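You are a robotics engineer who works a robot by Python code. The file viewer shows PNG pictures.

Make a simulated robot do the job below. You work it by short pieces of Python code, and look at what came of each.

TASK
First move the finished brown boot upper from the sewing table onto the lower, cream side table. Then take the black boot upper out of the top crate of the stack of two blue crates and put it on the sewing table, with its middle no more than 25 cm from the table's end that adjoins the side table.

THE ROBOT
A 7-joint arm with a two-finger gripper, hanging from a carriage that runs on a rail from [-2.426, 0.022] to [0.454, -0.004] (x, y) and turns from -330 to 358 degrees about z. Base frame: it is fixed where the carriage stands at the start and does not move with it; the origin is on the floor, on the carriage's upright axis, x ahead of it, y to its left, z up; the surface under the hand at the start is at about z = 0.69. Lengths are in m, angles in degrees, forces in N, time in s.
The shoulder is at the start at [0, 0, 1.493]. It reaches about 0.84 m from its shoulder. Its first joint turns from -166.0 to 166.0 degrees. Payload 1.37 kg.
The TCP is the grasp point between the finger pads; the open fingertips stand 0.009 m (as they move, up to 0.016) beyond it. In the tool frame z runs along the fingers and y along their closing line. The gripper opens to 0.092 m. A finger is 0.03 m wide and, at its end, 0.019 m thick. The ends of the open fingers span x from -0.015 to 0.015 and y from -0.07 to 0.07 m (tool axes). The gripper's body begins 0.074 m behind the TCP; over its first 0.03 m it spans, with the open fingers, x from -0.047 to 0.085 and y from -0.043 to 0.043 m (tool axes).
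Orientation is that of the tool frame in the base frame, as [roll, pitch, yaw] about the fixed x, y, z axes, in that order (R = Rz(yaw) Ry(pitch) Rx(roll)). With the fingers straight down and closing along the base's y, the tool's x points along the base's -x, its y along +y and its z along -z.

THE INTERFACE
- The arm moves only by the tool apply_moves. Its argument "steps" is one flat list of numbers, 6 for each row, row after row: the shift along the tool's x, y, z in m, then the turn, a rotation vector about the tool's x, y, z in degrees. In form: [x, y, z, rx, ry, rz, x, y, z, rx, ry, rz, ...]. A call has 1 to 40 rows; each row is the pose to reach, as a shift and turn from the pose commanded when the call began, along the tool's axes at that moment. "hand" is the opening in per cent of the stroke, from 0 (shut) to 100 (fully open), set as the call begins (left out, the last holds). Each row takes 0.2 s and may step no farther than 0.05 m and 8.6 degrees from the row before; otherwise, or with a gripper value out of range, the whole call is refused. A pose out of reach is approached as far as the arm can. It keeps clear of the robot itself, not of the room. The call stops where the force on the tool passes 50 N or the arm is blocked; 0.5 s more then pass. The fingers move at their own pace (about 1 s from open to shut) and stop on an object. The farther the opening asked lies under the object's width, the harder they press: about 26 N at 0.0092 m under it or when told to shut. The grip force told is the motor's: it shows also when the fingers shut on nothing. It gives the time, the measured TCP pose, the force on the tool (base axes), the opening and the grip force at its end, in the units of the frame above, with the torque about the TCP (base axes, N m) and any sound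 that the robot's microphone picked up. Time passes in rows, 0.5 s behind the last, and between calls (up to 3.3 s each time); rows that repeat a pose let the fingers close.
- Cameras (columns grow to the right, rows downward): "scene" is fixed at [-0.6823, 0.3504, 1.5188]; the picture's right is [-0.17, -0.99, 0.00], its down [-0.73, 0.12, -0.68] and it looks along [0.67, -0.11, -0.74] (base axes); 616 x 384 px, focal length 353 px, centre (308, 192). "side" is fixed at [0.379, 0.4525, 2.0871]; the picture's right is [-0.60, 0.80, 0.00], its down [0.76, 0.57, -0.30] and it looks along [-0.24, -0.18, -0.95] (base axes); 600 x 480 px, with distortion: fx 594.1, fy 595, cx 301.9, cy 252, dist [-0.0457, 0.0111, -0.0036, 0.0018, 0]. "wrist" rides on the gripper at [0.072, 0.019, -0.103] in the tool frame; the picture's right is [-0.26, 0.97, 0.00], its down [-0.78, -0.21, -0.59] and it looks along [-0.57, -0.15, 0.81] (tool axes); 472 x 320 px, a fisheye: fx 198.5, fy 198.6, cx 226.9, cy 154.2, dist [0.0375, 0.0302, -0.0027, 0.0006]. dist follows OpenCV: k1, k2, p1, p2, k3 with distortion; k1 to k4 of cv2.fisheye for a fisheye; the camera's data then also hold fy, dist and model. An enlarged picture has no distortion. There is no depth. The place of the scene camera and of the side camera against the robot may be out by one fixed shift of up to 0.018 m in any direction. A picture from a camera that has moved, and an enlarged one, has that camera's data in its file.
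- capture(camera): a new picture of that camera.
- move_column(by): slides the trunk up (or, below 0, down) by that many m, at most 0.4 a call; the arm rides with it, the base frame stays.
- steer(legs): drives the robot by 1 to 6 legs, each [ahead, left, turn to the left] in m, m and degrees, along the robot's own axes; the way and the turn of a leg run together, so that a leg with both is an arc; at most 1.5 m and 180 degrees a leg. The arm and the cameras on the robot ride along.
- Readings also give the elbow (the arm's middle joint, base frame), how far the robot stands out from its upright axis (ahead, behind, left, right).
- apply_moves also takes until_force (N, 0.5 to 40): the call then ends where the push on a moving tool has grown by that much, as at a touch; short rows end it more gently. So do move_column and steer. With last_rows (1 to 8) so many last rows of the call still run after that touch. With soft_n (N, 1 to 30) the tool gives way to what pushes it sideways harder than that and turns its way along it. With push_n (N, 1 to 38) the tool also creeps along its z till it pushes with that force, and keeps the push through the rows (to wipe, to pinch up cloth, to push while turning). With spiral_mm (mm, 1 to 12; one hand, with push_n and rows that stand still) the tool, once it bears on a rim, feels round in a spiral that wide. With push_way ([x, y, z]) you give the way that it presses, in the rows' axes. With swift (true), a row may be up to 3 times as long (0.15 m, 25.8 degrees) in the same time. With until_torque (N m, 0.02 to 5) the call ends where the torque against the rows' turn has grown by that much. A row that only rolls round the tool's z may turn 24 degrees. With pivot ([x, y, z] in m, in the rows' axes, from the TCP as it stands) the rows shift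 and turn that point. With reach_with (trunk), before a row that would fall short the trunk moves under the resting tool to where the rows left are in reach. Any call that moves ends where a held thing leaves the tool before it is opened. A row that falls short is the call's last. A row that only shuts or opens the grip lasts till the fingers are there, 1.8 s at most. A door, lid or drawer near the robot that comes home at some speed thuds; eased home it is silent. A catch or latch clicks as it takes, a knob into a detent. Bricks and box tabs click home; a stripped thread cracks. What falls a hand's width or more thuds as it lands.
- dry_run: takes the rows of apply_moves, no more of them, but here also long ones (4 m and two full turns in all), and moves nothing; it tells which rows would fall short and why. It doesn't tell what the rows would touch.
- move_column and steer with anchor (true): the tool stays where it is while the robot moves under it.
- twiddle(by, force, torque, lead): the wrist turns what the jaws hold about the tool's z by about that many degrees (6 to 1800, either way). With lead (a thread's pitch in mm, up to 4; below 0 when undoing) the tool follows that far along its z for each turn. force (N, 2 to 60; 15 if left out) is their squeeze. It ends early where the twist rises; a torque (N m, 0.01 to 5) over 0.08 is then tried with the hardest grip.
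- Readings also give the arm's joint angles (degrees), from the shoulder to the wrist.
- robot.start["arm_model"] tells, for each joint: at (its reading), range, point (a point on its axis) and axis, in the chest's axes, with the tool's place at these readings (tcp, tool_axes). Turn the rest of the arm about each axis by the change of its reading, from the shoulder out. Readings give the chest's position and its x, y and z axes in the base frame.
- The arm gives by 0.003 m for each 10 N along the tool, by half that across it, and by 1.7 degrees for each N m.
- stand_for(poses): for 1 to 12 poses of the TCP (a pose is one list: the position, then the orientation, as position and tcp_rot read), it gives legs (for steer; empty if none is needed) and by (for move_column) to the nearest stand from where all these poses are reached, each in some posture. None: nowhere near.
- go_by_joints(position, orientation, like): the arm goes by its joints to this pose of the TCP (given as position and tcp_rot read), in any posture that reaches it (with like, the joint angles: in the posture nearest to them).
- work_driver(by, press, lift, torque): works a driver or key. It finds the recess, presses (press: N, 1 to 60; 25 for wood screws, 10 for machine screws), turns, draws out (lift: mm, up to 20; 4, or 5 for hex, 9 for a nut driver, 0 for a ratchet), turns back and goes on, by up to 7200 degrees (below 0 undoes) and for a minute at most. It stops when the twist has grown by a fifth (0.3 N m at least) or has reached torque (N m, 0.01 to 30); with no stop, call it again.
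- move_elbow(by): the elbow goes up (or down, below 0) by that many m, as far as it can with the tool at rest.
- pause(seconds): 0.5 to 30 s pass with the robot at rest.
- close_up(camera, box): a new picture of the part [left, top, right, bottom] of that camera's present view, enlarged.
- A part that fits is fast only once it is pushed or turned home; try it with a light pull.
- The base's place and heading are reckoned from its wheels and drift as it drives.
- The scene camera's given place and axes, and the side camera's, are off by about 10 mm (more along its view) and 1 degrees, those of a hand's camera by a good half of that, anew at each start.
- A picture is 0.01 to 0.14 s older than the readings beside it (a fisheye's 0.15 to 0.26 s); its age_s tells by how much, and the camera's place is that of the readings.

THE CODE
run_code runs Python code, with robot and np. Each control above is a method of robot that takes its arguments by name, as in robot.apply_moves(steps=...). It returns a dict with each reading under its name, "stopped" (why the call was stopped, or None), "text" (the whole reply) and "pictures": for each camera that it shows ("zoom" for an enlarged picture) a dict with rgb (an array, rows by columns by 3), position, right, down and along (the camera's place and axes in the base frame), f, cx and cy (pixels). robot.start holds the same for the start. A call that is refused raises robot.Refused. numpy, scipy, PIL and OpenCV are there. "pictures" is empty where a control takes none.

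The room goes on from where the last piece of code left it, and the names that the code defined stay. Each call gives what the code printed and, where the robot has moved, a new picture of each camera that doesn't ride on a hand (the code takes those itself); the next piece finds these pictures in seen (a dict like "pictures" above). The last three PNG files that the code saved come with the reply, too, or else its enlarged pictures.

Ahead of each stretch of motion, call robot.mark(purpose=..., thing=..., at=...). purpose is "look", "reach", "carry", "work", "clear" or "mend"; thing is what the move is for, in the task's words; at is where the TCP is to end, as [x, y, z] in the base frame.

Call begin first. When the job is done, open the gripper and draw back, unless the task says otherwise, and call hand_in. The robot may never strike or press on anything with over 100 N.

Request:
begin()

```text
The code runs in /workdir/runs/start0.
t: 0.0
position: [0.0935, 0.4649, 1.105]
tcp_rot: [180.0, 0.0, 180.0]
wrist_force: [0.7, 0.3, 0.2]
moment: [0.0, -0.01, 0.02]
width: 0.0918
grip_force: 0.0
joint angles: [-86.0, 35.8, -10.0, 88.0, 0.0, -113.9, 86.0]
elbow: [0.0117, 0.1886, 1.2424]
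trunk travel left (down, up): [-0.532, 0.128]
robot x, y, heading: [0.0009, -0.0023, 0.3]
stands out: [0.323, 0.094, 0.537, 0.094]
chest position: [0.0001, -0.0003, 1.4925]
chest axes: [[1.0, 0.0, 0.0], [0.0, 1.0, 0.0], [0.0, 0.0, 1.0]]
at 0 s; pictures: scene, side
```

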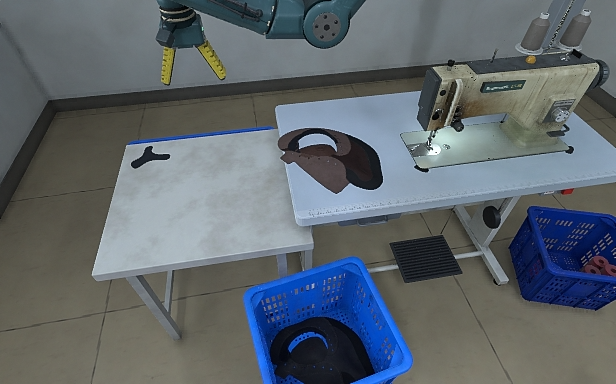

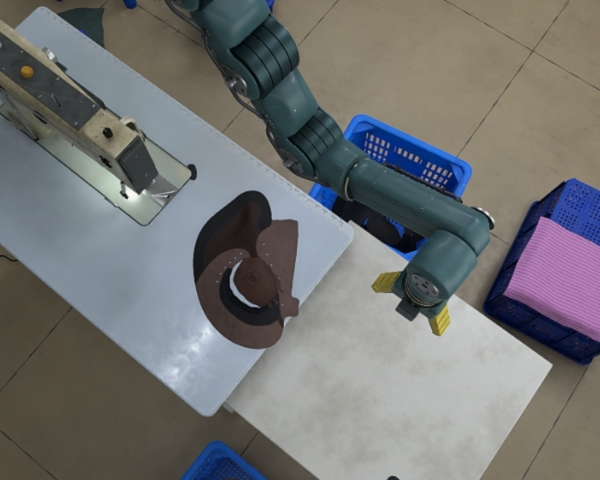

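```python
from PIL import Image
print({k:v for k,v in robot.start.items() if k not in('pictures','text')})
def save(p,name,s=1):
    im=Image.fromarray(np.asarray(p['rgb']).astype('uint8'))
    if s!=1: im=im.resize((int(im.width*s),int(im.height*s)),Image.LANCZOS)
    im.save(name)
def info(p): return {k:v for k,v in p.items() if k!='rgb'}, p['rgb'].shape
z1=robot.close_up(camera='scene',box=[260,110,400,210])['pictures']['zoom']; print(info(z1))
z2=robot.close_up(camera='side',box=[160,170,340,370])['pictures']['zoom']; print(info(z2))
z3=robot.close_up(camera='scene',box=[230,245,430,384])['pictures']['zoom']; print(info(z3))
for k in robot.start['pictures']: print(k,info(robot.start['pictures'][k]))
```

```text
{'stopped': None, 't': 0.0, 'position': [0.0935, 0.4649, 1.105], 'tcp_rot': [180.0, 0.0, 180.0], 'wrist_force': [0.7, 0.3, 0.2], 'moment': [0.0, -0.01, 0.02], 'width': 0.0918, 'grip_force': 0.0, 'joint angles': [-86.0, 35.8, -10.0, 88.0, 0.0, -113.9, 86.0], 'elbow': [0.0117, 0.1886, 1.2424], 'trunk travel left (down, up)': [-0.532, 0.128], 'robot x, y, heading': [0.0009, -0.0023, 0.3], 'stands out': [0.323, 0.094, 0.537, 0.094], 'chest position': [0.0001, -0.0003, 1.4925], 'chest axes': [[1.0, 0.0, 0.0], [0.0, 1.0, 0.0], [0.0, 0.0, 1.0]], 'arm_model': {'at': [-86.03, 35.82, -9.96, 88.02, -0.03, -113.89, 86.02], 'range': [[-164.0, 164.0], [-66.0, 124.0], [-26.0, 95.0], [2.0, 147.0], [-164.0, 164.0], [-115.0, 115.0], [-172.0, 172.0]], 'point': [[0.0, 0.0, 0.0983], [0.0, 0.0, 0.0], [0.0063, 0.091, -0.1264], [0.0132, 0.1903, -0.2514], [0.0201, 0.2895, -0.2457], [0.0929, 0.466, -0.1655], [0.0929, 0.4659, -0.2355]], 'axis': [[0.0, 0.0, -1.0], [0.9976, -0.0692, 0.0], [0.9976, -0.0692, 0.0], [0.9976, -0.0692, 0.0], [0.0633, 0.9122, 0.4048], [0.9976, -0.0694, 0.0004],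 [0.0004, -0.0001, -1.0]], 'slides': [False, False, False, False, False, False, False], 'tcp': [0.093, 0.4659, -0.3885], 'tool_axes': [[-1.0, 0.0, -0.0004], [0.0, 1.0, -0.0001], [0.0004, -0.0001, -1.0]]}}
({'position': array([-0.6823,  0.3504,  1.5188]), 'right': array([-0.1689, -0.9856,  0.    ]), 'down': array([-0.7263,  0.1244, -0.6761]), 'along': array([ 0.6664, -0.1142, -0.7368]), 'f': 1356.8, 'cx': 223.5, 'cy': 314.9, 'age_s': 0.045}, (384, 616, 3))
({'position': array([0.379 , 0.4525, 2.0871]), 'right': array([-0.6019,  0.7985,  0.    ]), 'down': array([ 0.7608,  0.5735, -0.3037]), 'along': array([-0.2425, -0.1828, -0.9528]), 'f': 1416.1, 'cx': 424.8, 'cy': 195.4, 'age_s': 0.023}, (479, 600, 3))
({'position': array([-0.6823,  0.3504,  1.5188]), 'right': array([-0.1689, -0.9856,  0.    ]), 'down': array([-0.7263,  0.1244, -0.6761]), 'along': array([ 0.6664, -0.1142, -0.7368]), 'f': 976.1, 'cx': 247.2, 'cy': -146.4, 'age_s': 0.045}, (384, 616, 3))
scene ({'position': array([-0.6823,  0.3504,  1.5188]), 'right': array([-0.1689, -0.9856,  0.    ]), 'down': array([-0.7263,  0.1244, -0.6761]), 'along': array([ 0.6664, -0.1142, -0.7368]), 'f': 353.3, 'cx': 308.0, 'cy': 192.0, 'age_s': 0.045}, (384, 616, 3))
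wrist ({'position': array([0.0217, 0.4851, 1.2067]), 'right': array([ 2.611e-01,  9.653e-01, -8.000e-04]), 'down': array([ 0.7803, -0.2106,  0.5888]), 'along': array([ 0.5682, -0.1544, -0.8083]), 'f': 198.5, 'cx': 226.9, 'cy': 154.2, 'fy': 198.6, 'dist': array([ 0.0375,  0.0302, -0.0027,  0.0006]), 'model': 'fisheye', 'age_s': 0.206}, (320, 472, 3))
side ({'position': array([0.379 , 0.4525, 2.0871]), 'right': array([-0.6019,  0.7985,  0.    ]), 'down': array([ 0.7608,  0.5735, -0.3037]), 'along': array([-0.2425, -0.1828, -0.9528]), 'f': 594.1, 'cx': 301.9, 'cy': 252.0, 'fy': 595.0, 'dist': array([-0.0457,  0.0111, -0.0036,  0.0018,  0.    ]), 'model': 'radial', 'age_s': 0.023}, (480, 600, 3))
at 0 s; pictures: 002_zoom.png, 003_zoom.png, 004_zoom.png
```

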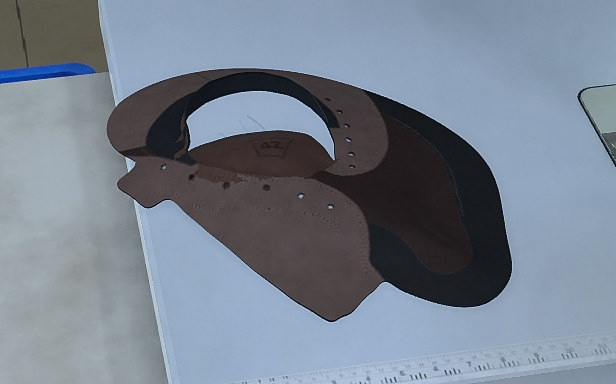

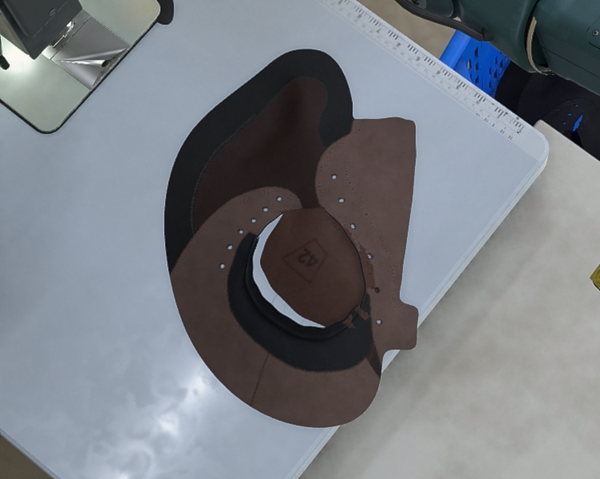

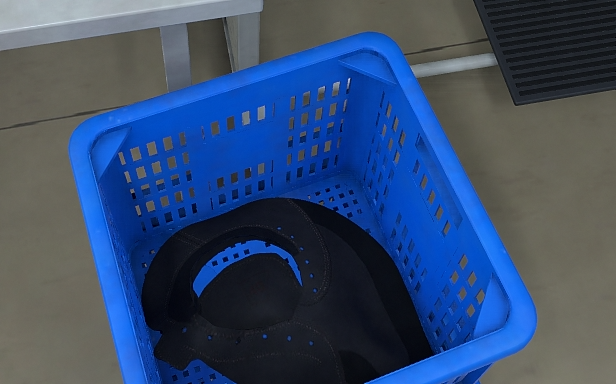

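```python
import cv2
w0=robot.capture(camera='wrist')['pictures']['wrist']
save(w0,'w0.png',2)
za=robot.close_up(camera='scene',box=[270,115,372,179])['pictures']['zoom']
zb=robot.close_up(camera='side',box=[195,240,320,355])['pictures']['zoom']
def gam(p,name,g=0.6,s=2):
    a=(255*(np.asarray(p['rgb'])/255.)**g).astype('uint8')
    im=Image.fromarray(a); im=im.resize((int(im.width*s),int(im.height*s)),Image.LANCZOS); im.save(name)
gam(za,'za.png');gam(zb,'zb.png')
print(info(za),info(zb))
```

```text
({'position': array([-0.6823,  0.3504,  1.5188]), 'right': array([-0.1689, -0.9856,  0.    ]), 'down': array([-0.7263,  0.1244, -0.6761]), 'along': array([ 0.6664, -0.1142, -0.7368]), 'f': 2120.0, 'cx': 230.0, 'cy': 462.0, 'age_s': 0.045}, (384, 616, 3)) ({'position': array([0.379 , 0.4525, 2.0871]), 'right': array([-0.6019,  0.7985,  0.    ]), 'down': array([ 0.7608,  0.5735, -0.3037]), 'along': array([-0.2425, -0.1828, -0.9528]), 'f': 2462.5, 'cx': 485.1, 'cy': 49.6, 'age_s': 0.023}, (479, 600, 3))
at 0 s; pictures: w0.png, za.png, zb.png
```

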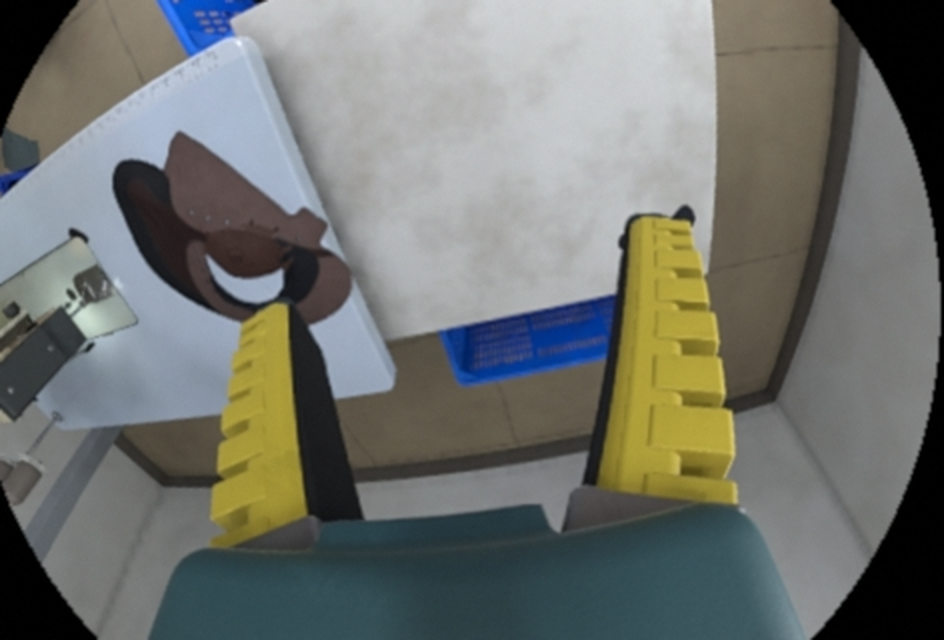

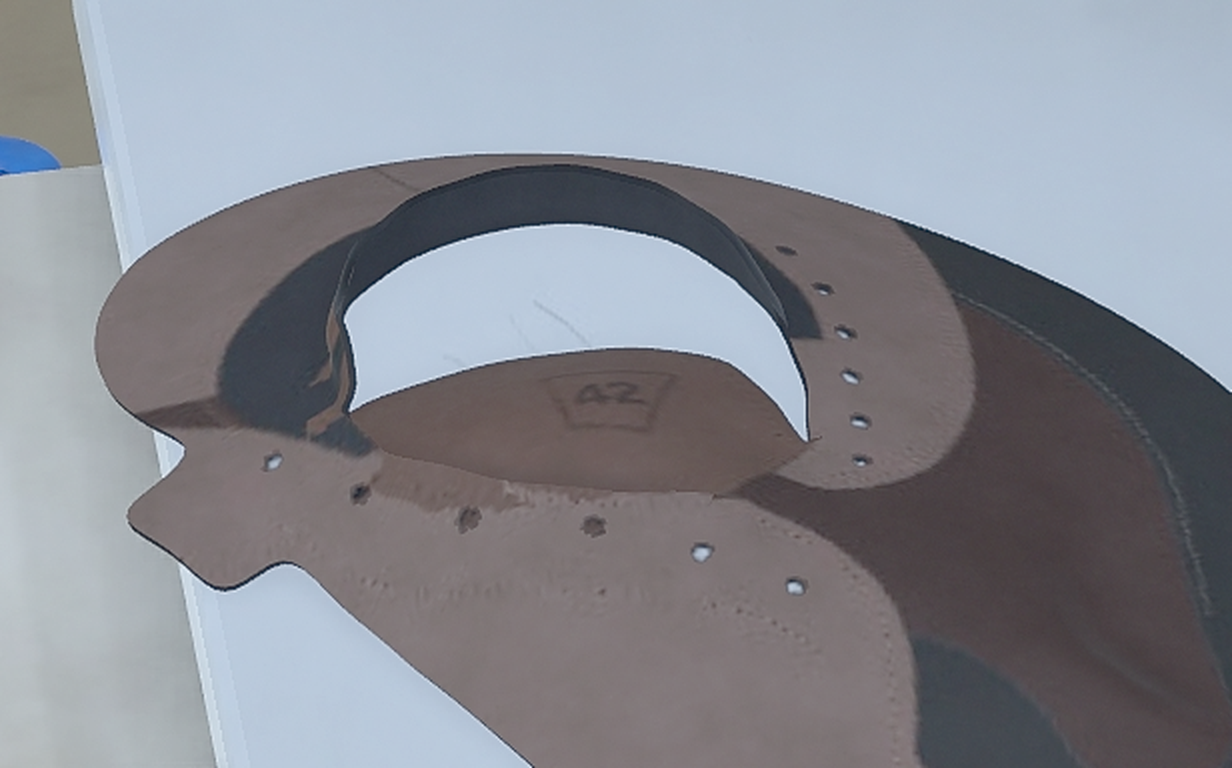

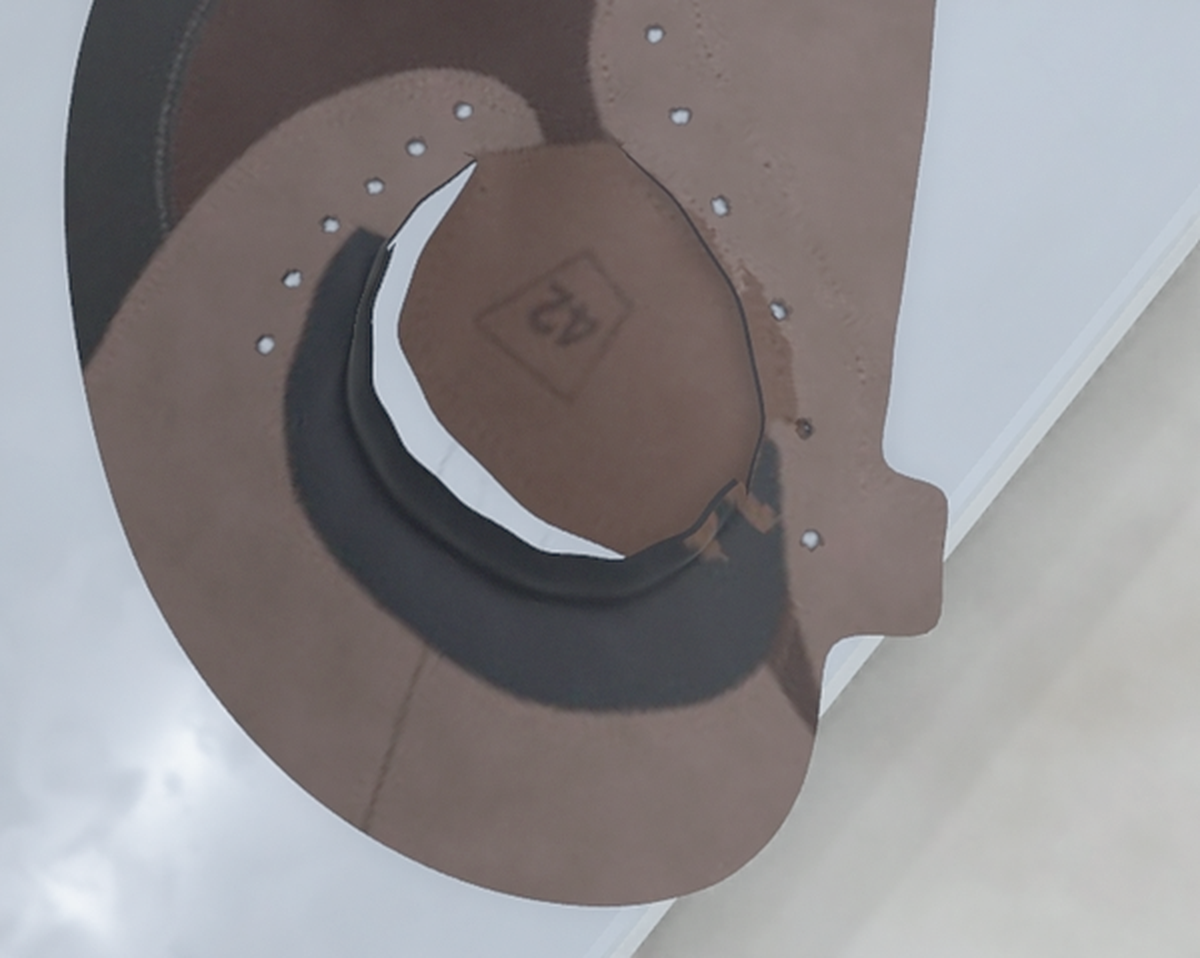

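```python
def ray(p,u,v):
    u=float(u);v=float(v)
    if p.get('model')=='fisheye':
        K=np.array([[p['f'],0,p['cx']],[0,p['fy'],p['cy']],[0,0,1]])
        x,y=cv2.fisheye.undistortPoints(np.array([[[u,v]]]),K,np.array(p['dist']))[0,0]
    elif p.get('model')=='radial':
        K=np.array([[p['f'],0,p['cx']],[0,p['fy'],p['cy']],[0,0,1]])
        x,y=cv2.undistortPoints(np.array([[[u,v]]]),K,np.array(p['dist']))[0,0]
    else:
        x=(u-p['cx'])/p['f'];y=(v-p['cy'])/p['f']
    d=x*np.array(p['right'])+y*np.array(p['down'])+np.array(p['along'])
    return np.array(p['position']),d/np.linalg.norm(d)
def proj(p,X):
    X=np.atleast_2d(X)-np.array(p['position'])
    c=np.stack([X@p['right'],X@p['down'],X@p['along']],1)
    if p.get('model')=='fisheye':
        K=np.array([[p['f'],0,p['cx']],[0,p['fy'],p['cy']],[0,0,1]])
        return cv2.fisheye.projectPoints(c[None],np.zeros(3),np.zeros(3),K,np.array(p['dist']))[0][0]
    if p.get('model')=='radial':
        K=np.array([[p['f'],0,p['cx']],[0,p['fy'],p['cy']],[0,0,1]])
        return cv2.projectPoints(c,np.zeros(3),np.zeros(3),K,np.array(p['dist']))[0][:,0]
    return np.stack([p['f']*c[:,0]/c[:,2]+p['cx'],p['f']*c[:,1]/c[:,2]+p['cy']],1)
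def tri(*rs):
    A=np.zeros((3,3));b=np.zeros(3)
    for o,d in rs:
        M=np.eye(3)-np.outer(d,d);A+=M;b+=M@o
    X=np.linalg.solve(A,b)
    return X,[round(float(np.linalg.norm(np.cross(X-o,d))),4) for o,d in rs]
def onz(p,u,v,z):
    o,d=ray(p,u,v);return o+d*(z-o[2])/d[2]
np.set_printoptions(precision=4,suppress=True)
A=[(861,460),(860,421),(851,376),(843,331),(823,289),(786,250),(795,586),(702,551),(594,525),(468,518),(360,493),(272,461),(608,396),(375,167),(900,221),(808,441)]
B=[(463,110),(416,147),(375,186),(330,224),(292,278),(265,344),(655,34),(681,116),(721,205),(779,310),(805,428),(811,539),(560,318),(366,830),(84,372),(476,160)]
for a,b in zip(A,B):
    print(a,b,tri(ray(za,a[0]/2,a[1]/2),ray(zb,b[0]/2,b[1]/2)))
S0=robot.start['pictures']['scene'];D0=robot.start['pictures']['side']
save(S0,'s0.png',2.5);save(D0,'d0.png',2.5)
```

```text
(861, 460) (463, 110) (array([0.1342, 0.0971, 0.7788]), [0.0063, 0.0063])
(860, 421) (416, 147) (array([0.1503, 0.0933, 0.7781]), [0.0064, 0.0064])
(851, 376) (375, 186) (array([0.1663, 0.0921, 0.7803]), [0.0065, 0.0065])
(843, 331) (330, 224) (array([0.1827, 0.0901, 0.7825]), [0.0069, 0.0069])
(823, 289) (292, 278) (array([0.2009, 0.0916, 0.7826]), [0.0069, 0.0069])
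(786, 250) (265, 344) (array([0.2197, 0.0975, 0.7821]), [0.007, 0.007])
(795, 586) (655, 34) (array([0.0853, 0.1266, 0.7828]), [0.0059, 0.0059])
(702, 551) (681, 116) (array([0.1001, 0.1477, 0.7847]), [0.0059, 0.0059])
(594, 525) (721, 205) (array([0.1138, 0.1728, 0.7854]), [0.0063, 0.0063])
(468, 518) (779, 310) (array([0.1269, 0.2032, 0.7808]), [0.0066, 0.0066])
(360, 493) (805, 428) (array([0.1478, 0.2283, 0.7749]), [0.0067, 0.0067])
(272, 461) (811, 539) (array([0.1704, 0.2481, 0.7695]), [0.0072, 0.0072])
(608, 396) (560, 318) (array([0.1655, 0.158 , 0.7836]), [0.0073, 0.0073])
(375, 167) (366, 830) (array([0.3048, 0.1994, 0.7595]), [0.0071, 0.0071])
(900, 221) (84, 372) (array([0.2536, 0.0558, 0.7604]), [0.0063, 0.0063])
(808, 441) (476, 160) (array([0.1434, 0.1092, 0.7793]), [0.0063, 0.0063])
at 0 s; pictures: s0.png, d0.png
```

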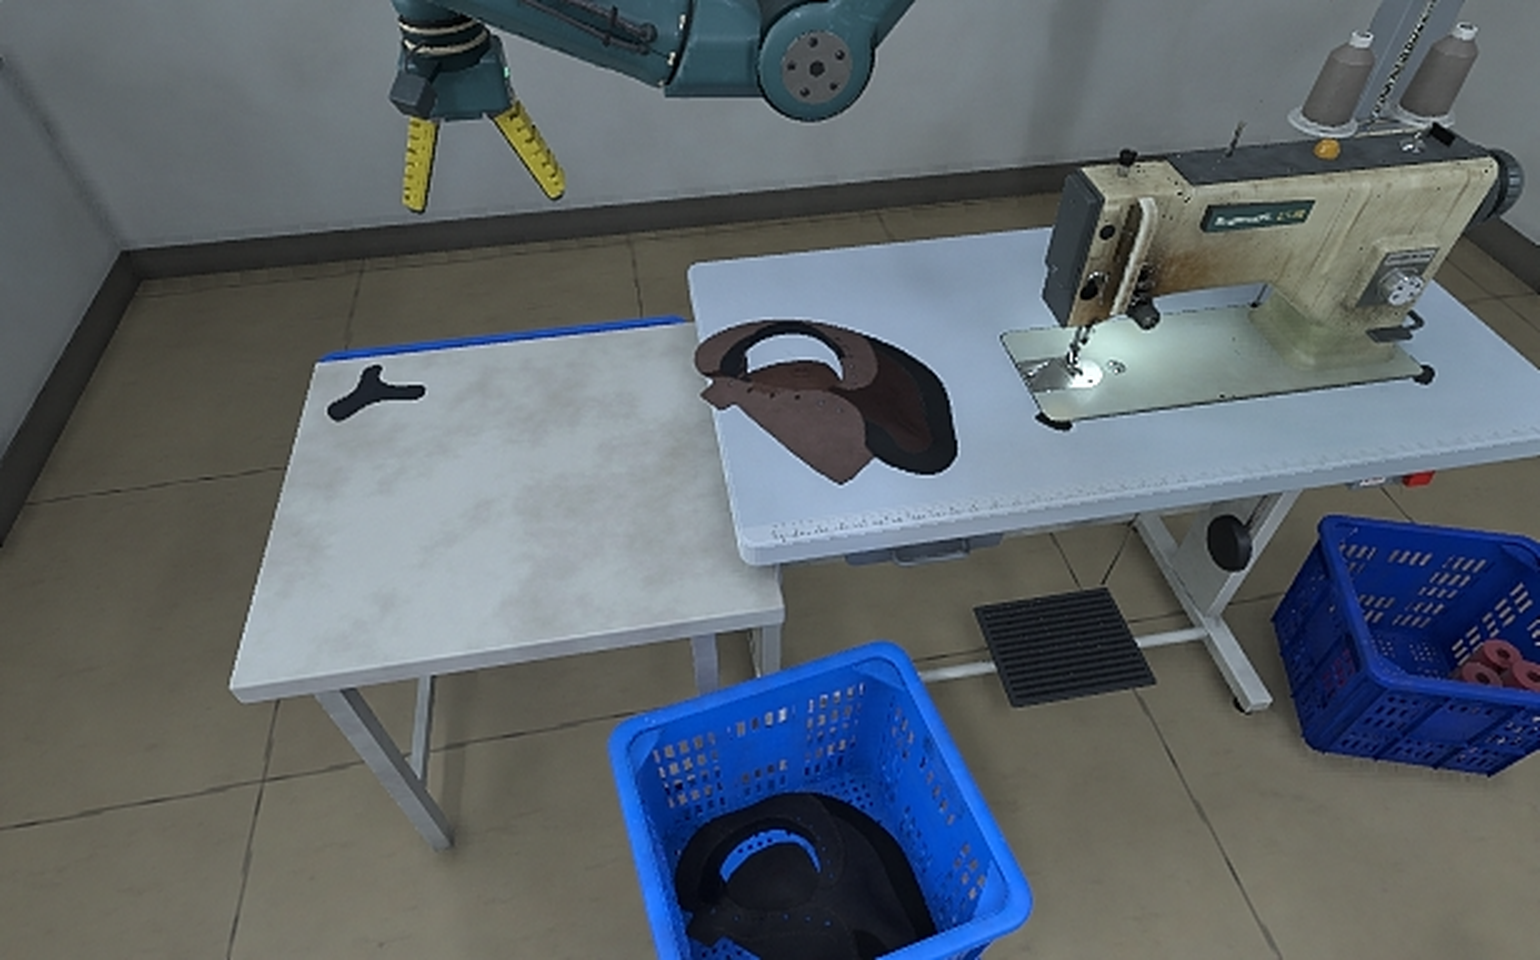

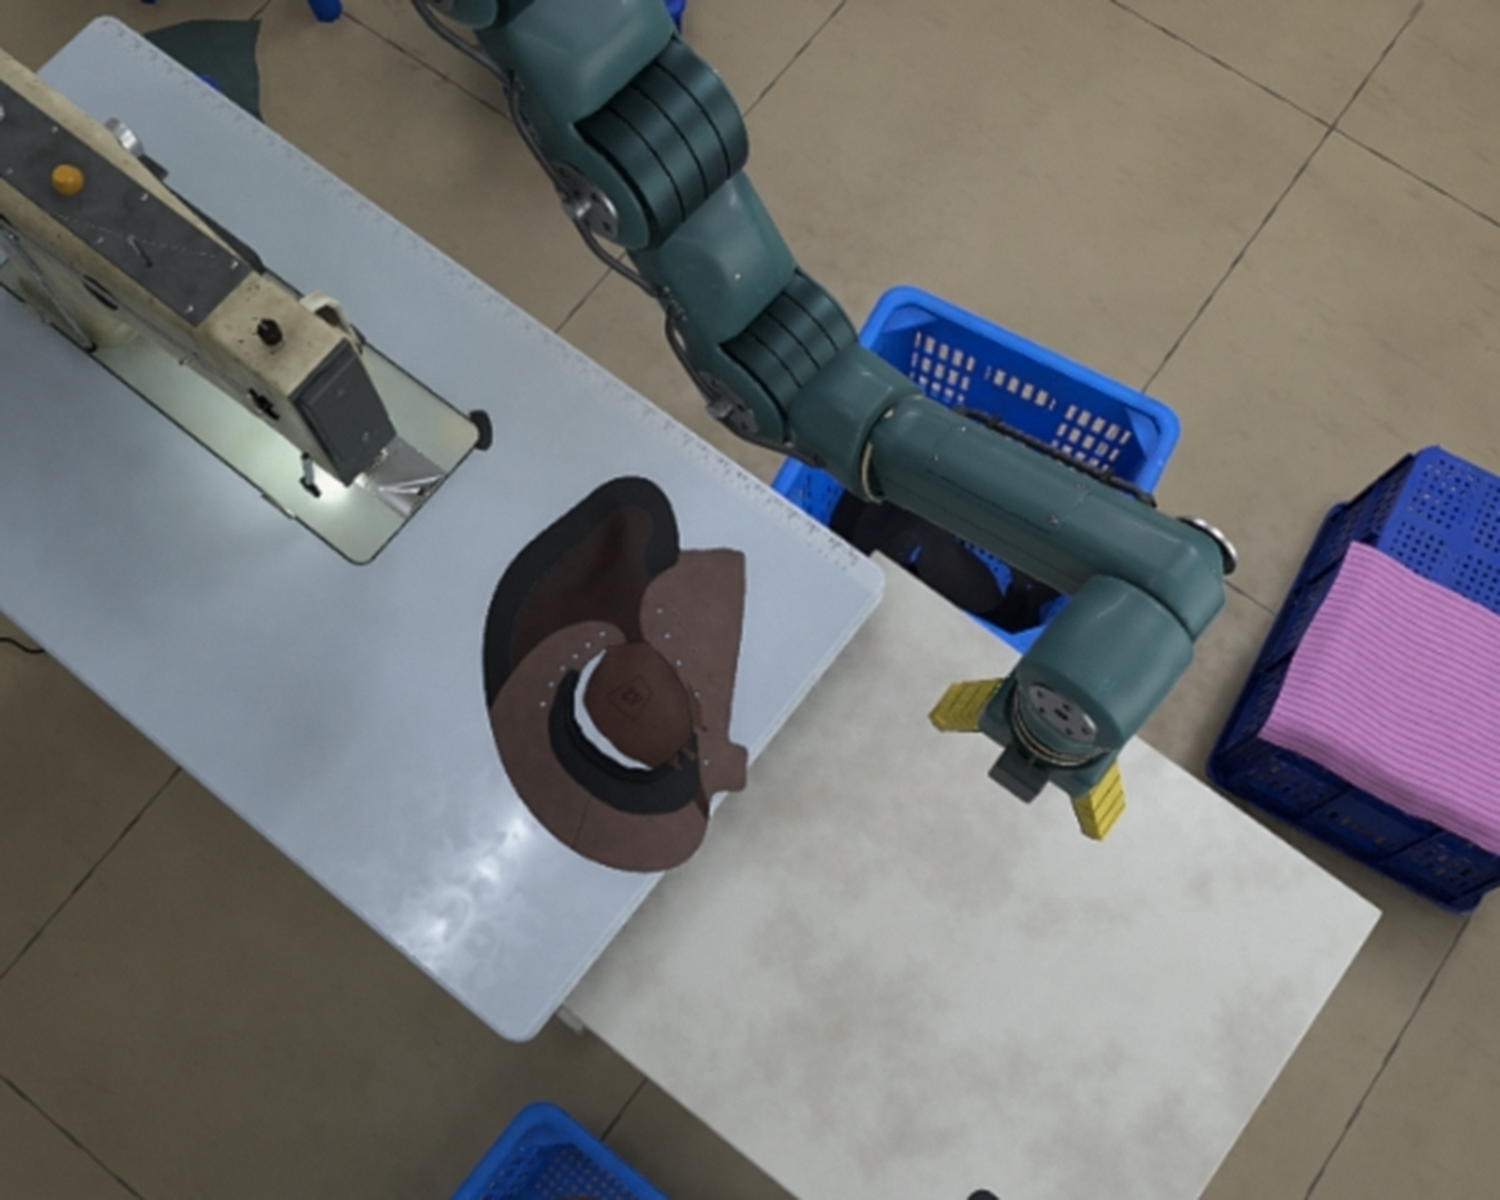

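```python
zw=robot.close_up(camera='wrist',box=[75,85,185,165])['pictures']['zoom']; print(info(zw))
zf1=robot.close_up(camera='scene',box=[140,30,242,94])['pictures']['zoom']
zf2=robot.close_up(camera='side',box=[360,262,460,342])['pictures']['zoom']
gam(zw,'a.png',0.6,3);gam(zf1,'b.png',0.8);gam(zf2,'c.png',0.8)
P=np.array(robot.start['position'])
for dy in(-0.046,0.046,-0.07,0.07):
  for dx in (-0.015,0.015):
    X=P+[dx,dy,-0.009]; print(dx,dy,proj(zf1,X)*2,proj(zf2,X)*2,proj(w0,X)*2)
```

```text
({'position': array([0.0217, 0.4851, 1.2067]), 'right': array([ 0.2611,  0.9653, -0.0008]), 'down': array([ 0.7803, -0.2106,  0.5888]), 'along': array([ 0.5682, -0.1544, -0.8083]), 'f': 634.5, 'cx': 607.5, 'cy': 353.4, 'age_s': 0.206}, (472, 472, 3))
-0.015 -0.046 [[994.8358 593.6296]] [[374.24   247.3058]] [[312.0709 288.3752]]
0.015 -0.046 [[993.6452 514.913 ]] [[256.2147 408.7482]] [[346.8873 351.2679]]
-0.015 0.046 [[500.9092 636.5426]] [[908.0362 624.0489]] [[582.1398 223.6244]]
0.015 0.046 [[511.7429 555.7716]] [[791.9107 790.9513]] [[589.317  300.1961]]
-0.015 -0.07 [[1121.5878  582.6172]] [[237.862  151.0528]] [[257.7116 303.3343]]
0.015 -0.07 [[1117.3606  504.4236]] [[119.3718 311.115 ]] [[295.287  361.5273]]
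-0.015 0.07 [[369.9184 647.9232]] [[1050.2339  724.4092]] [[653.0374 209.201 ]]
0.015 0.07 [[383.992  566.6031]] [[934.6362 892.7816]] [[652.4173 286.1276]]
at 0 s; pictures: a.png, b.png, c.png
```

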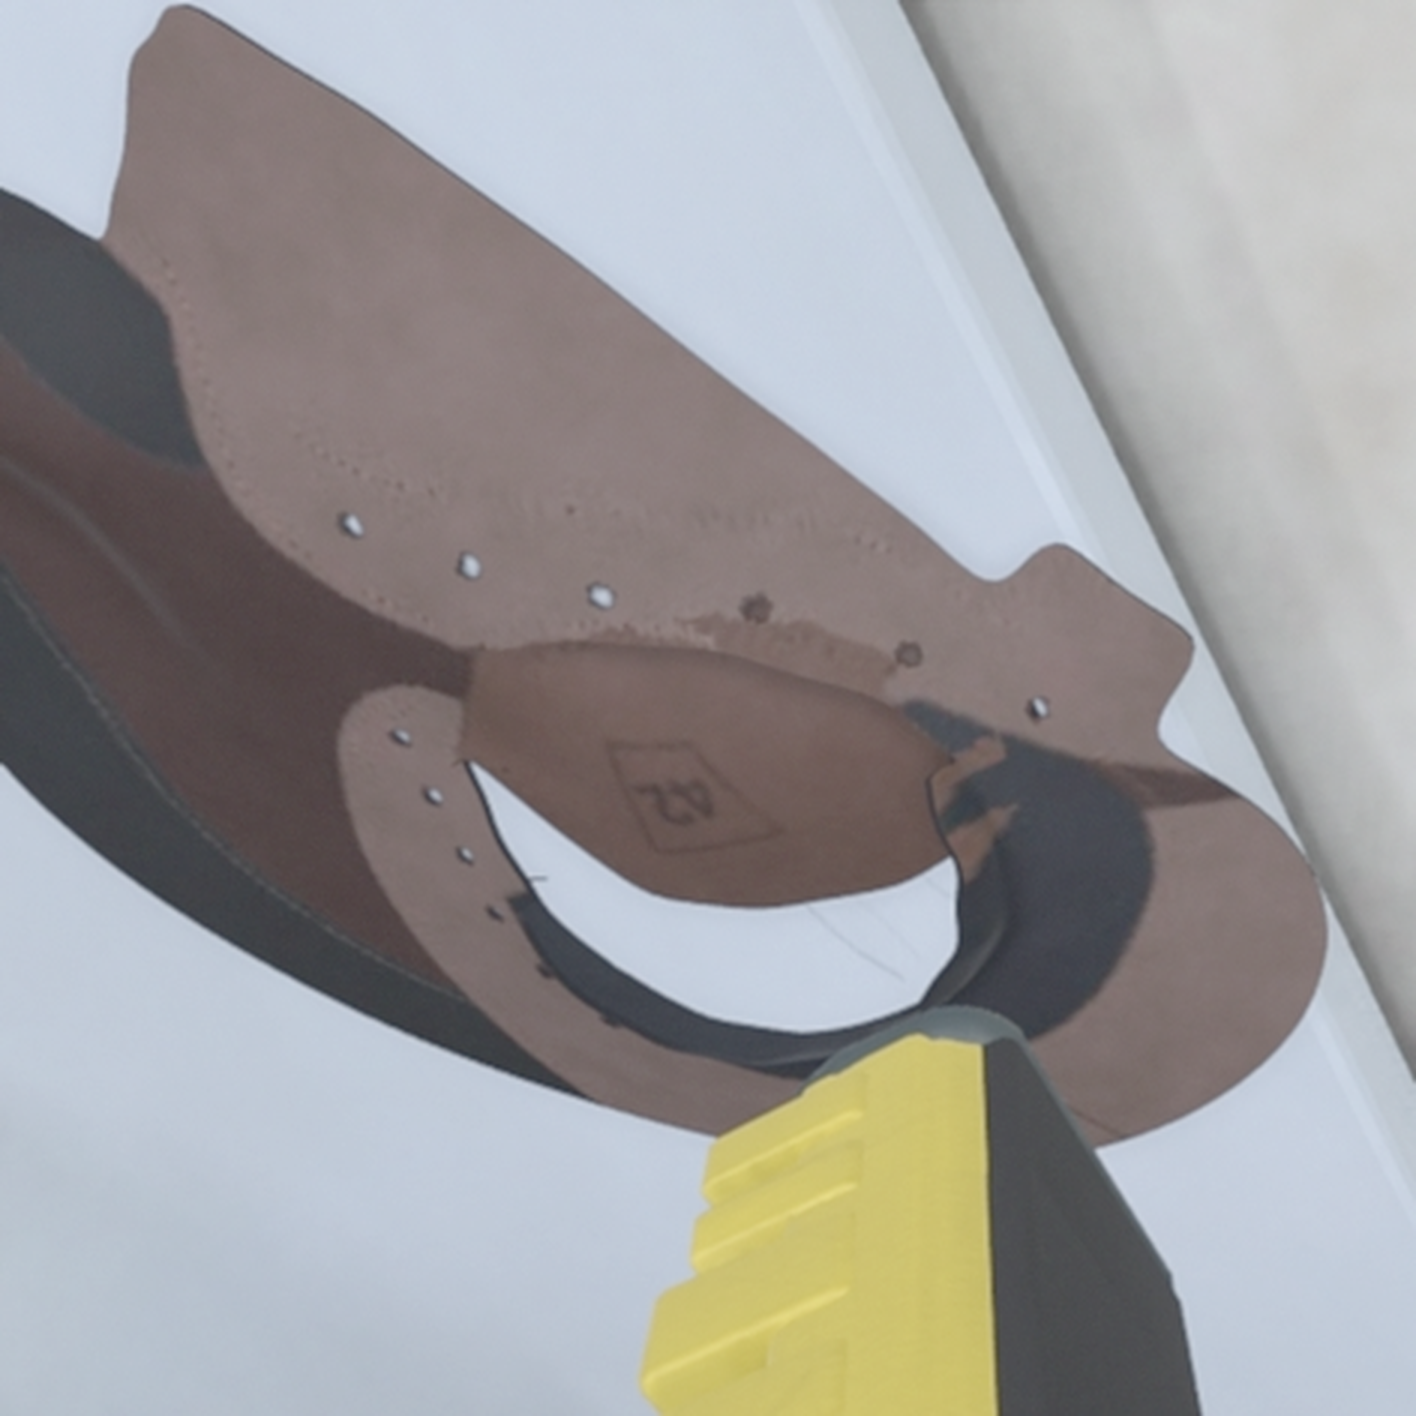

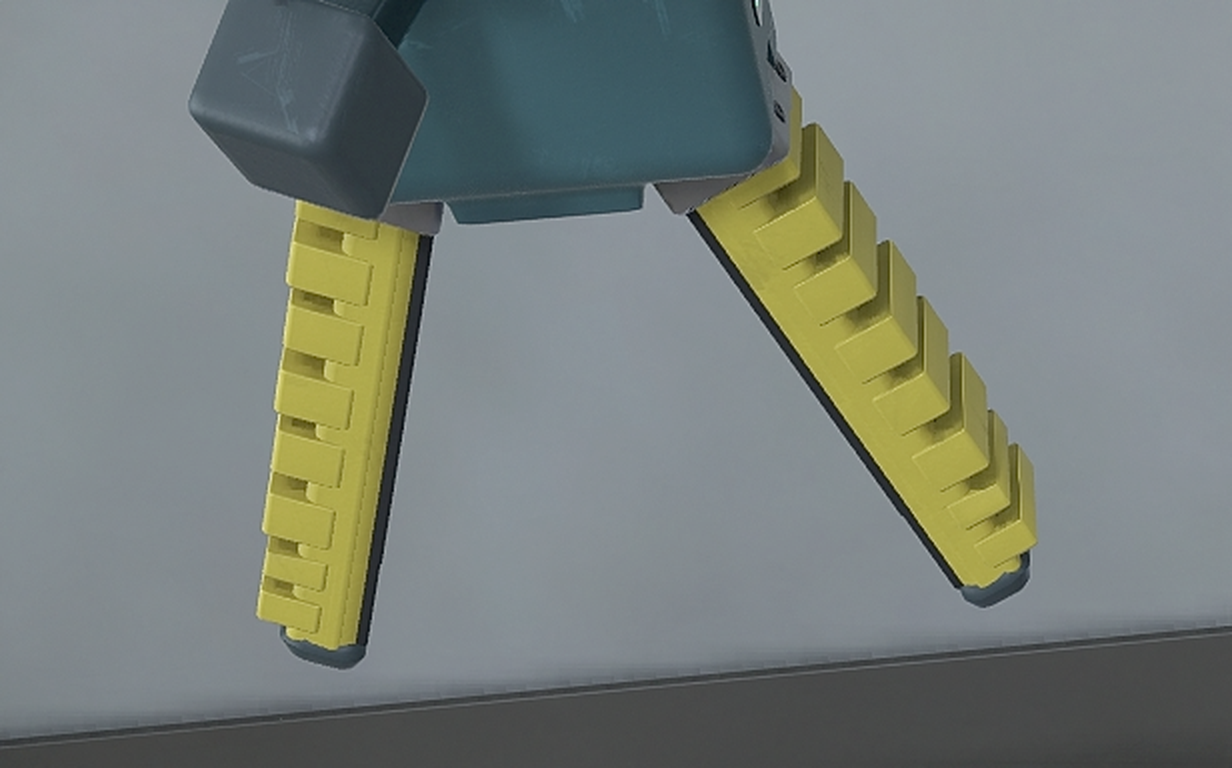

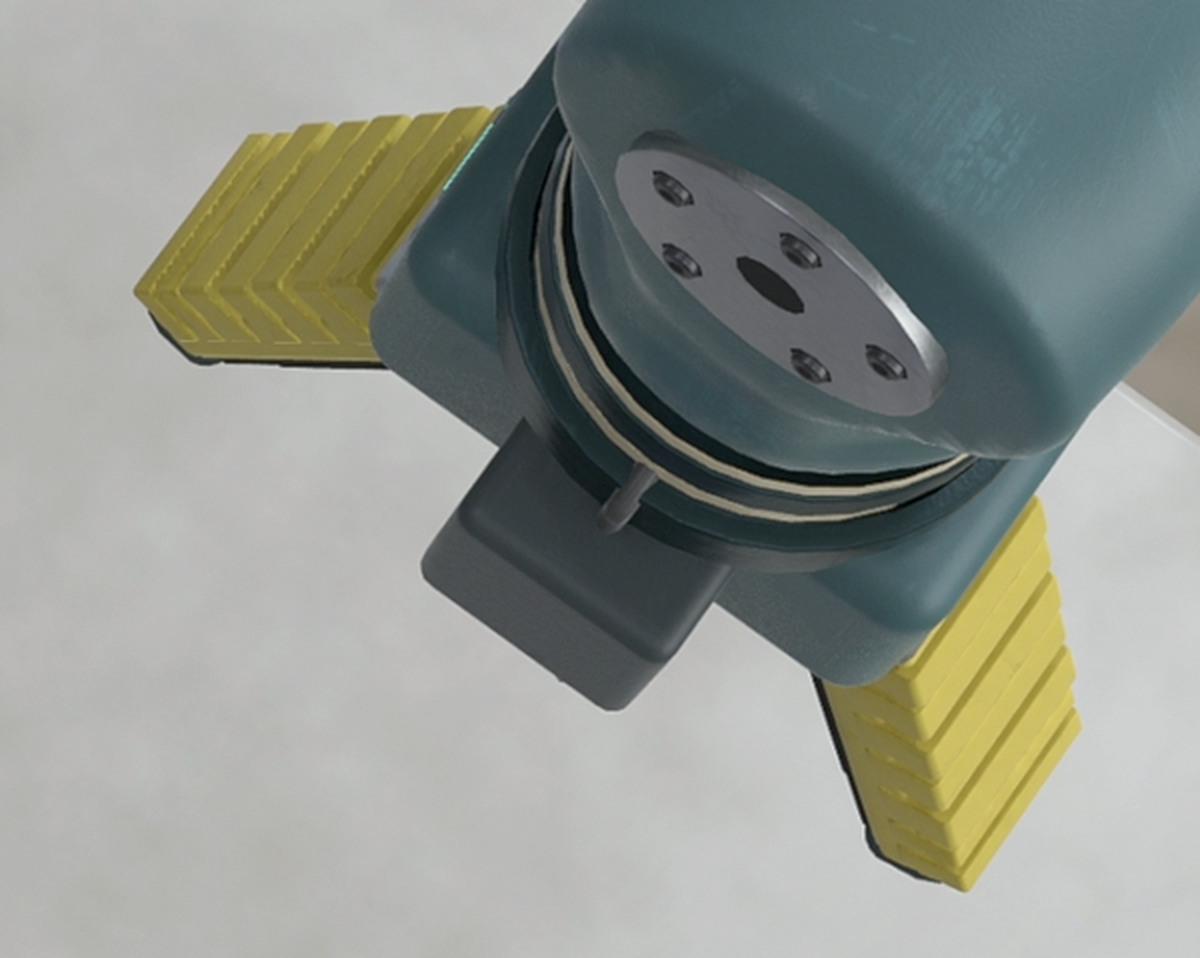

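```python
from scipy.spatial.transform import Rotation as Rot
from scipy.optimize import least_squares
Wp=[(401,736),(433,795),(465,855),(495,912),(545,970),None,(350,523),(469,565),(600,596),(757,607),(908,654),(1038,707),None,None,(600,1101),(468,762)]
obs=[] # (point id, cam, pic, u, v)
for i,(a,b,w) in enumerate(zip(A,B,Wp)):
    if i==12: continue
    obs.append((i,'scene',za,a[0]/2-.25,a[1]/2-.25));obs.append((i,'side',zb,b[0]/2-.25,b[1]/2-.25))
    if w: obs.append((i,'wrist',zw,w[0]/3-.33,w[1]/3-.33))
def add(i,s=None,d=None,w=None):
    if s: obs.append((i,'scene',S0,s[0]/2.5-.3,s[1]/2.5-.3))
    if d: obs.append((i,'side',D0,d[0]/2.5-.3,d[1]/2.5-.3))
    if w: obs.append((i,'wrist',w0,w[0]/2-.25,w[1]/2-.25))
add('st_nl',s=(231,686),d=(1382,912))
add('st_nr',s=(783,605),d=(877,550),w=(232,20))
add('yellow',s=(1327,149),d=(67,180))
add('knob',s=(1128,156),d=(267,328))
add('plate_far',s=(1002,334),d=(361,565),w=(136,323))
add('hinge',s=(1050,424),d=(484,429),w=(80,235))
add('sew_far',s=(689,266),d=(521,1041),w=(393,388))
fing=[('scene',zf1,(258,613),(-.015,.07)),('scene',zf1,(1037,543),(-.015,-.07)),('side',zf2,(248,135),(-.015,-.07)),('side',zf2,(134,292),(.015,-.07)),('side',zf2,(1082,727),(-.015,.07)),('side',zf2,(967,892),(.015,.07))]
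ids=list(dict.fromkeys(o[0] for o in obs))
cams=['scene','side','wrist']
def corr(p,c):
    q=dict(p);M=np.stack([p['right'],p['down'],p['along']],1)
    U,_,Vt=np.linalg.svd(M);M=U@Vt
    M2=M@Rot.from_rotvec(c[3:]).as_matrix()
    q['position']=np.array(p['position'])+M@c[:3];q['right'],q['down'],q['along']=M2.T
    return q
def solve(obs,ids,verbose=True):
    X0=np.array([tri(*[ray(o[2],o[3],o[4]) for o in obs if o[0]==i])[0] for i in ids])
    def res(x):
        C={c:x[6*k:6*k+6] for k,c in enumerate(cams)};z0,sy=x[18:20];X=x[20:].reshape(-1,3);r=[]
        for i,c,p,u,v in obs:
            sg=0.7 if p['f']<600 else 1.2
            r+=list((proj(corr(p,C[c]),X[ids.index(i)])[0]-[u,v])/sg)
        for c,p,uv,d in fing:
            r+=list((proj(corr(p,C[c]),P+[d[0],d[1]*(1+sy),z0])[0]-np.array(uv)/2)/3)
        for c in cams:
            s=(0.012,0.015) if c!='wrist' else (0.004,0.008)
            r+=list(C[c][:3]/s[0])+list(C[c][3:]/s[1])
        r+=[z0/0.003,sy/0.02,(X[ids.index('st_nl')][2]-X[ids.index('st_nr')][2])/0.001,(X[ids.index('st_nl')][2]-0.69)/0.008]
        return np.array(r)
    s=least_squares(res,np.r_[np.zeros(20),X0.ravel()],loss='soft_l1',x_scale=0.01)
    C={c:s.x[6*k:6*k+6] for k,c in enumerate(cams)}
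    if verbose:
        print(C,s.x[18:20],np.sqrt(np.mean(s.fun**2)),np.abs(s.fun).max())
        for i,X in zip(ids,s.x[20:].reshape(-1,3)): print(i,X)
    return C
C=solve(obs,ids)
```

```text
{'scene': array([0.0101, 0.0021, 0.004 , 0.0052, 0.0027, 0.0092]), 'side': array([-0.0015, -0.0005,  0.0007,  0.0001,  0.0002, -0.0033]), 'wrist': array([-0.0014,  0.0003,  0.003 ,  0.0038, -0.0011, -0.0014])} [0.0023 0.0148] 0.3855449575945768 1.4502595631698039
0 [0.1341 0.0892 0.7786]
1 [0.1502 0.0854 0.778 ]
2 [0.1662 0.084  0.7802]
3 [0.1824 0.082  0.7823]
4 [0.2008 0.0834 0.7825]
5 [0.2197 0.0894 0.7821]
6 [0.0849 0.1188 0.7832]
7 [0.0999 0.1399 0.7851]
8 [0.1138 0.165  0.786 ]
9 [0.1269 0.1954 0.7818]
10 [0.1479 0.2204 0.7763]
11 [0.1706 0.2403 0.771 ]
13 [0.305  0.1913 0.761 ]
14 [0.2538 0.0478 0.76  ]
15 [0.1436 0.1013 0.7792]
st_nl [-0.1126  0.8207  0.6853]
st_nr [-0.1188  0.2289  0.6853]
yellow [ 0.146  -0.4468  1.0338]
knob [ 0.1494 -0.2063  1.0472]
plate_far [ 0.2171 -0.1417  0.7629]
hinge [ 0.0391 -0.1397  0.7589]
sew_far [0.4617 0.2602 0.7607]
at 0 s; pictures: none, as the robot has not moved
```

```python
cza,czb,czw=corr(za,C['scene']),corr(zb,C['side']),corr(zw,C['wrist'])
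def dpoly(pt,poly):
    poly=np.array(poly,float);a=poly[:-1];b=poly[1:];t=np.clip(((pt-a)*(b-a)).sum(1)/((b-a)**2).sum(1),0,1)
    return np.min(np.linalg.norm(a+(b-a)*t[:,None]-pt,axis=1))
top_side=[(392,245),(375,300),(373,380),(405,450),(470,510),(545,551),(625,557),(690,532),(737,482)]
top_scene=[(330,340),(340,290),(358,240),(405,202),(460,178),(510,167),(580,166),(660,183),(725,225),(760,275),(785,325)]
cre_side=[(355,330),(350,390),(375,465),(430,530),(500,578),(560,598),(620,598),(680,568)]
cre_scene=[(345,312),(380,278),(430,250),(490,230),(560,222),(620,227),(680,245),(730,275),(770,315),(790,345)]
def curve(ps,poly,ca=czb,cb=cza,sa=2,sb=2,zs=np.arange(0.76,0.83,0.0005)):
    out=[]
    for u,v in ps:
        ds=[dpoly(proj(cb,onz(ca,u/sa,v/sa,z))[0]*sb,poly) for z in zs]
        k=int(np.argmin(ds));out.append(onz(ca,u/sa,v/sa,zs[k]));print((u,v),out[-1],round(ds[k],1))
    return np.array(out)
print('top');TOP=curve(top_side,top_scene);print('crease');CRE=curve(cre_side,cre_scene)
print('tongue');TON=curve([(430,235),(400,330),(435,415),(520,505),(600,547)],[(352,412),(400,393),(480,366),(560,353),(640,348),(725,360),(770,395),(805,440)],zs=np.arange(0.74,0.81,0.0005))
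print('black outer');curve([(470,675),(560,708),(650,708),(740,685)],[(225,400),(220,370),(250,315),(300,265),(360,232)],zs=np.arange(0.74,0.81,0.0005))
cS,cD=corr(S0,C['scene']),corr(D0,C['side'])
cz2=corr(z2,C['side'])
outl=[(305,49),(340,65),(353,118),(412,120),(415,180),(402,298),(417,310),(415,348),(383,352),(378,395),(330,427),(270,415),(220,380),(180,315),(165,220),(175,155),(215,105),(270,65)]
OUT=np.array([onz(cz2,u,v,0.761) for u,v in outl]);print(OUT)
print('side table',[onz(cS,u/2.5,v/2.5,0.686) for u,v in[(231,686),(783,605),(316,363),(690,322),(335,412),(375,368),(424,391)]])
print('sew table',[onz(cS,u/2.5,v/2.5,0.76) for u,v in[(742,547),(689,266),(1530,437)]],[onz(cD,u/2.5,v/2.5,0.76) for u,v in[(890,578),(521,1048),(105,10)]])
cz3=corr(z3,C['scene'])
print('crate',tri(ray(cS,1030/2.5,915/2.5),ray(cD,895/2.5,285/2.5)))
zc=robot.close_up(camera='side',box=[300,105,480,270])['pictures']['zoom'];gam(zc,'a.png',0.5)
zd=robot.close_up(camera='scene',box=[262,310,378,384])['pictures']['zoom'];gam(zd,'b.png',0.42)
ze=robot.close_up(camera='side',box=[325,185,425,265])['pictures']['zoom'];gam(ze,'c.png',0.42)
```

```text
top
(392, 245) [0.1797 0.1043 0.8005] 0.1
(375, 300) [0.1961 0.1135 0.812 ] 0.4
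(373, 380) [0.2139 0.1277 0.8145] 0.2
(405, 450) [0.2237 0.1468 0.8155] 0.5
(470, 510) [0.226  0.1707 0.8155] 0.2
(545, 551) [0.2222 0.1928 0.8125] 0.8
(625, 557) [0.2104 0.21   0.8095] 0.1
(690, 532) [0.1937 0.2184 0.803 ] 0.1
(737, 482) [0.1769 0.2215 0.812 ] 0.1
crease
(355, 330) [0.2026 0.1081 0.788 ] 0.2
(350, 390) [0.2165 0.1179 0.7885] 0.0
(375, 465) [0.2287 0.1369 0.79  ] 0.3
(430, 530) [0.2336 0.1599 0.7895] 0.2
(500, 578) [0.2322 0.1827 0.7875] 0.6
(560, 598) [0.2265 0.1985 0.785 ] 0.1
(620, 598) [0.2165 0.2109 0.783 ] 0.6
(680, 568) [0.2015 0.2203 0.792 ] 19.1
tongue
(430, 235) [0.1667 0.1032 0.772 ] 0.1
(400, 330) [0.1924 0.1129 0.7685] 0.6
(435, 415) [0.205  0.1353 0.766 ] 0.7
(520, 505) [0.2101 0.169  0.762 ] 0.3
(600, 547) [0.2059 0.1937 0.761 ] 0.4
black outer
(470, 675) [0.2567 0.191  0.778 ] 42.1
(560, 708) [0.2489 0.2155 0.776 ] 0.5
(650, 708) [0.2339 0.2343 0.773 ] 0.6
(740, 685) [0.213  0.2481 0.7625] 0.0
[[-0.0091  0.0053  0.761 ]
 [-0.0168  0.0445  0.761 ]
 [ 0.0203  0.0903  0.761 ]
 [-0.0136  0.1386  0.761 ]
 [ 0.0348  0.1793  0.761 ]
 [ 0.1373  0.2417  0.761 ]
 [ 0.1379  0.2603  0.761 ]
 [ 0.1685  0.2812  0.761 ]
 [ 0.1899  0.2593  0.761 ]
 [ 0.2252  0.2806  0.761 ]
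 [ 0.276   0.2633  0.761 ]
 [ 0.3012  0.2116  0.761 ]
 [ 0.304   0.1532  0.761 ]
 [ 0.2789  0.0827  0.761 ]
 [ 0.2152  0.0097  0.761 ]
 [ 0.1579 -0.026   0.761 ]
 [ 0.093  -0.0284  0.761 ]
 [ 0.026  -0.0119  0.761 ]]
side table [array([-0.1149,  0.8191,  0.686 ]), array([-0.1186,  0.2272,  0.686 ]), array([0.4238, 0.8194, 0.686 ]), array([0.4213, 0.2696, 0.686 ]), array([0.3087, 0.7758, 0.686 ]), array([0.3962, 0.7329, 0.686 ]), array([0.3313, 0.6583, 0.686 ])]
sew table [array([-0.0862,  0.267 ,  0.76  ]), array([0.46  , 0.2613, 0.76  ]), array([-0.0909, -0.7004,  0.76  ])] [array([-0.0773,  0.2673,  0.76  ]), array([0.4666, 0.2646, 0.76  ]), array([-0.0931, -0.8024,  0.76  ])]
crate (array([-0.4472,  0.0325,  0.5537]), [0.0006, 0.0006])
at 0 s; pictures: a.png, b.png, c.png
```

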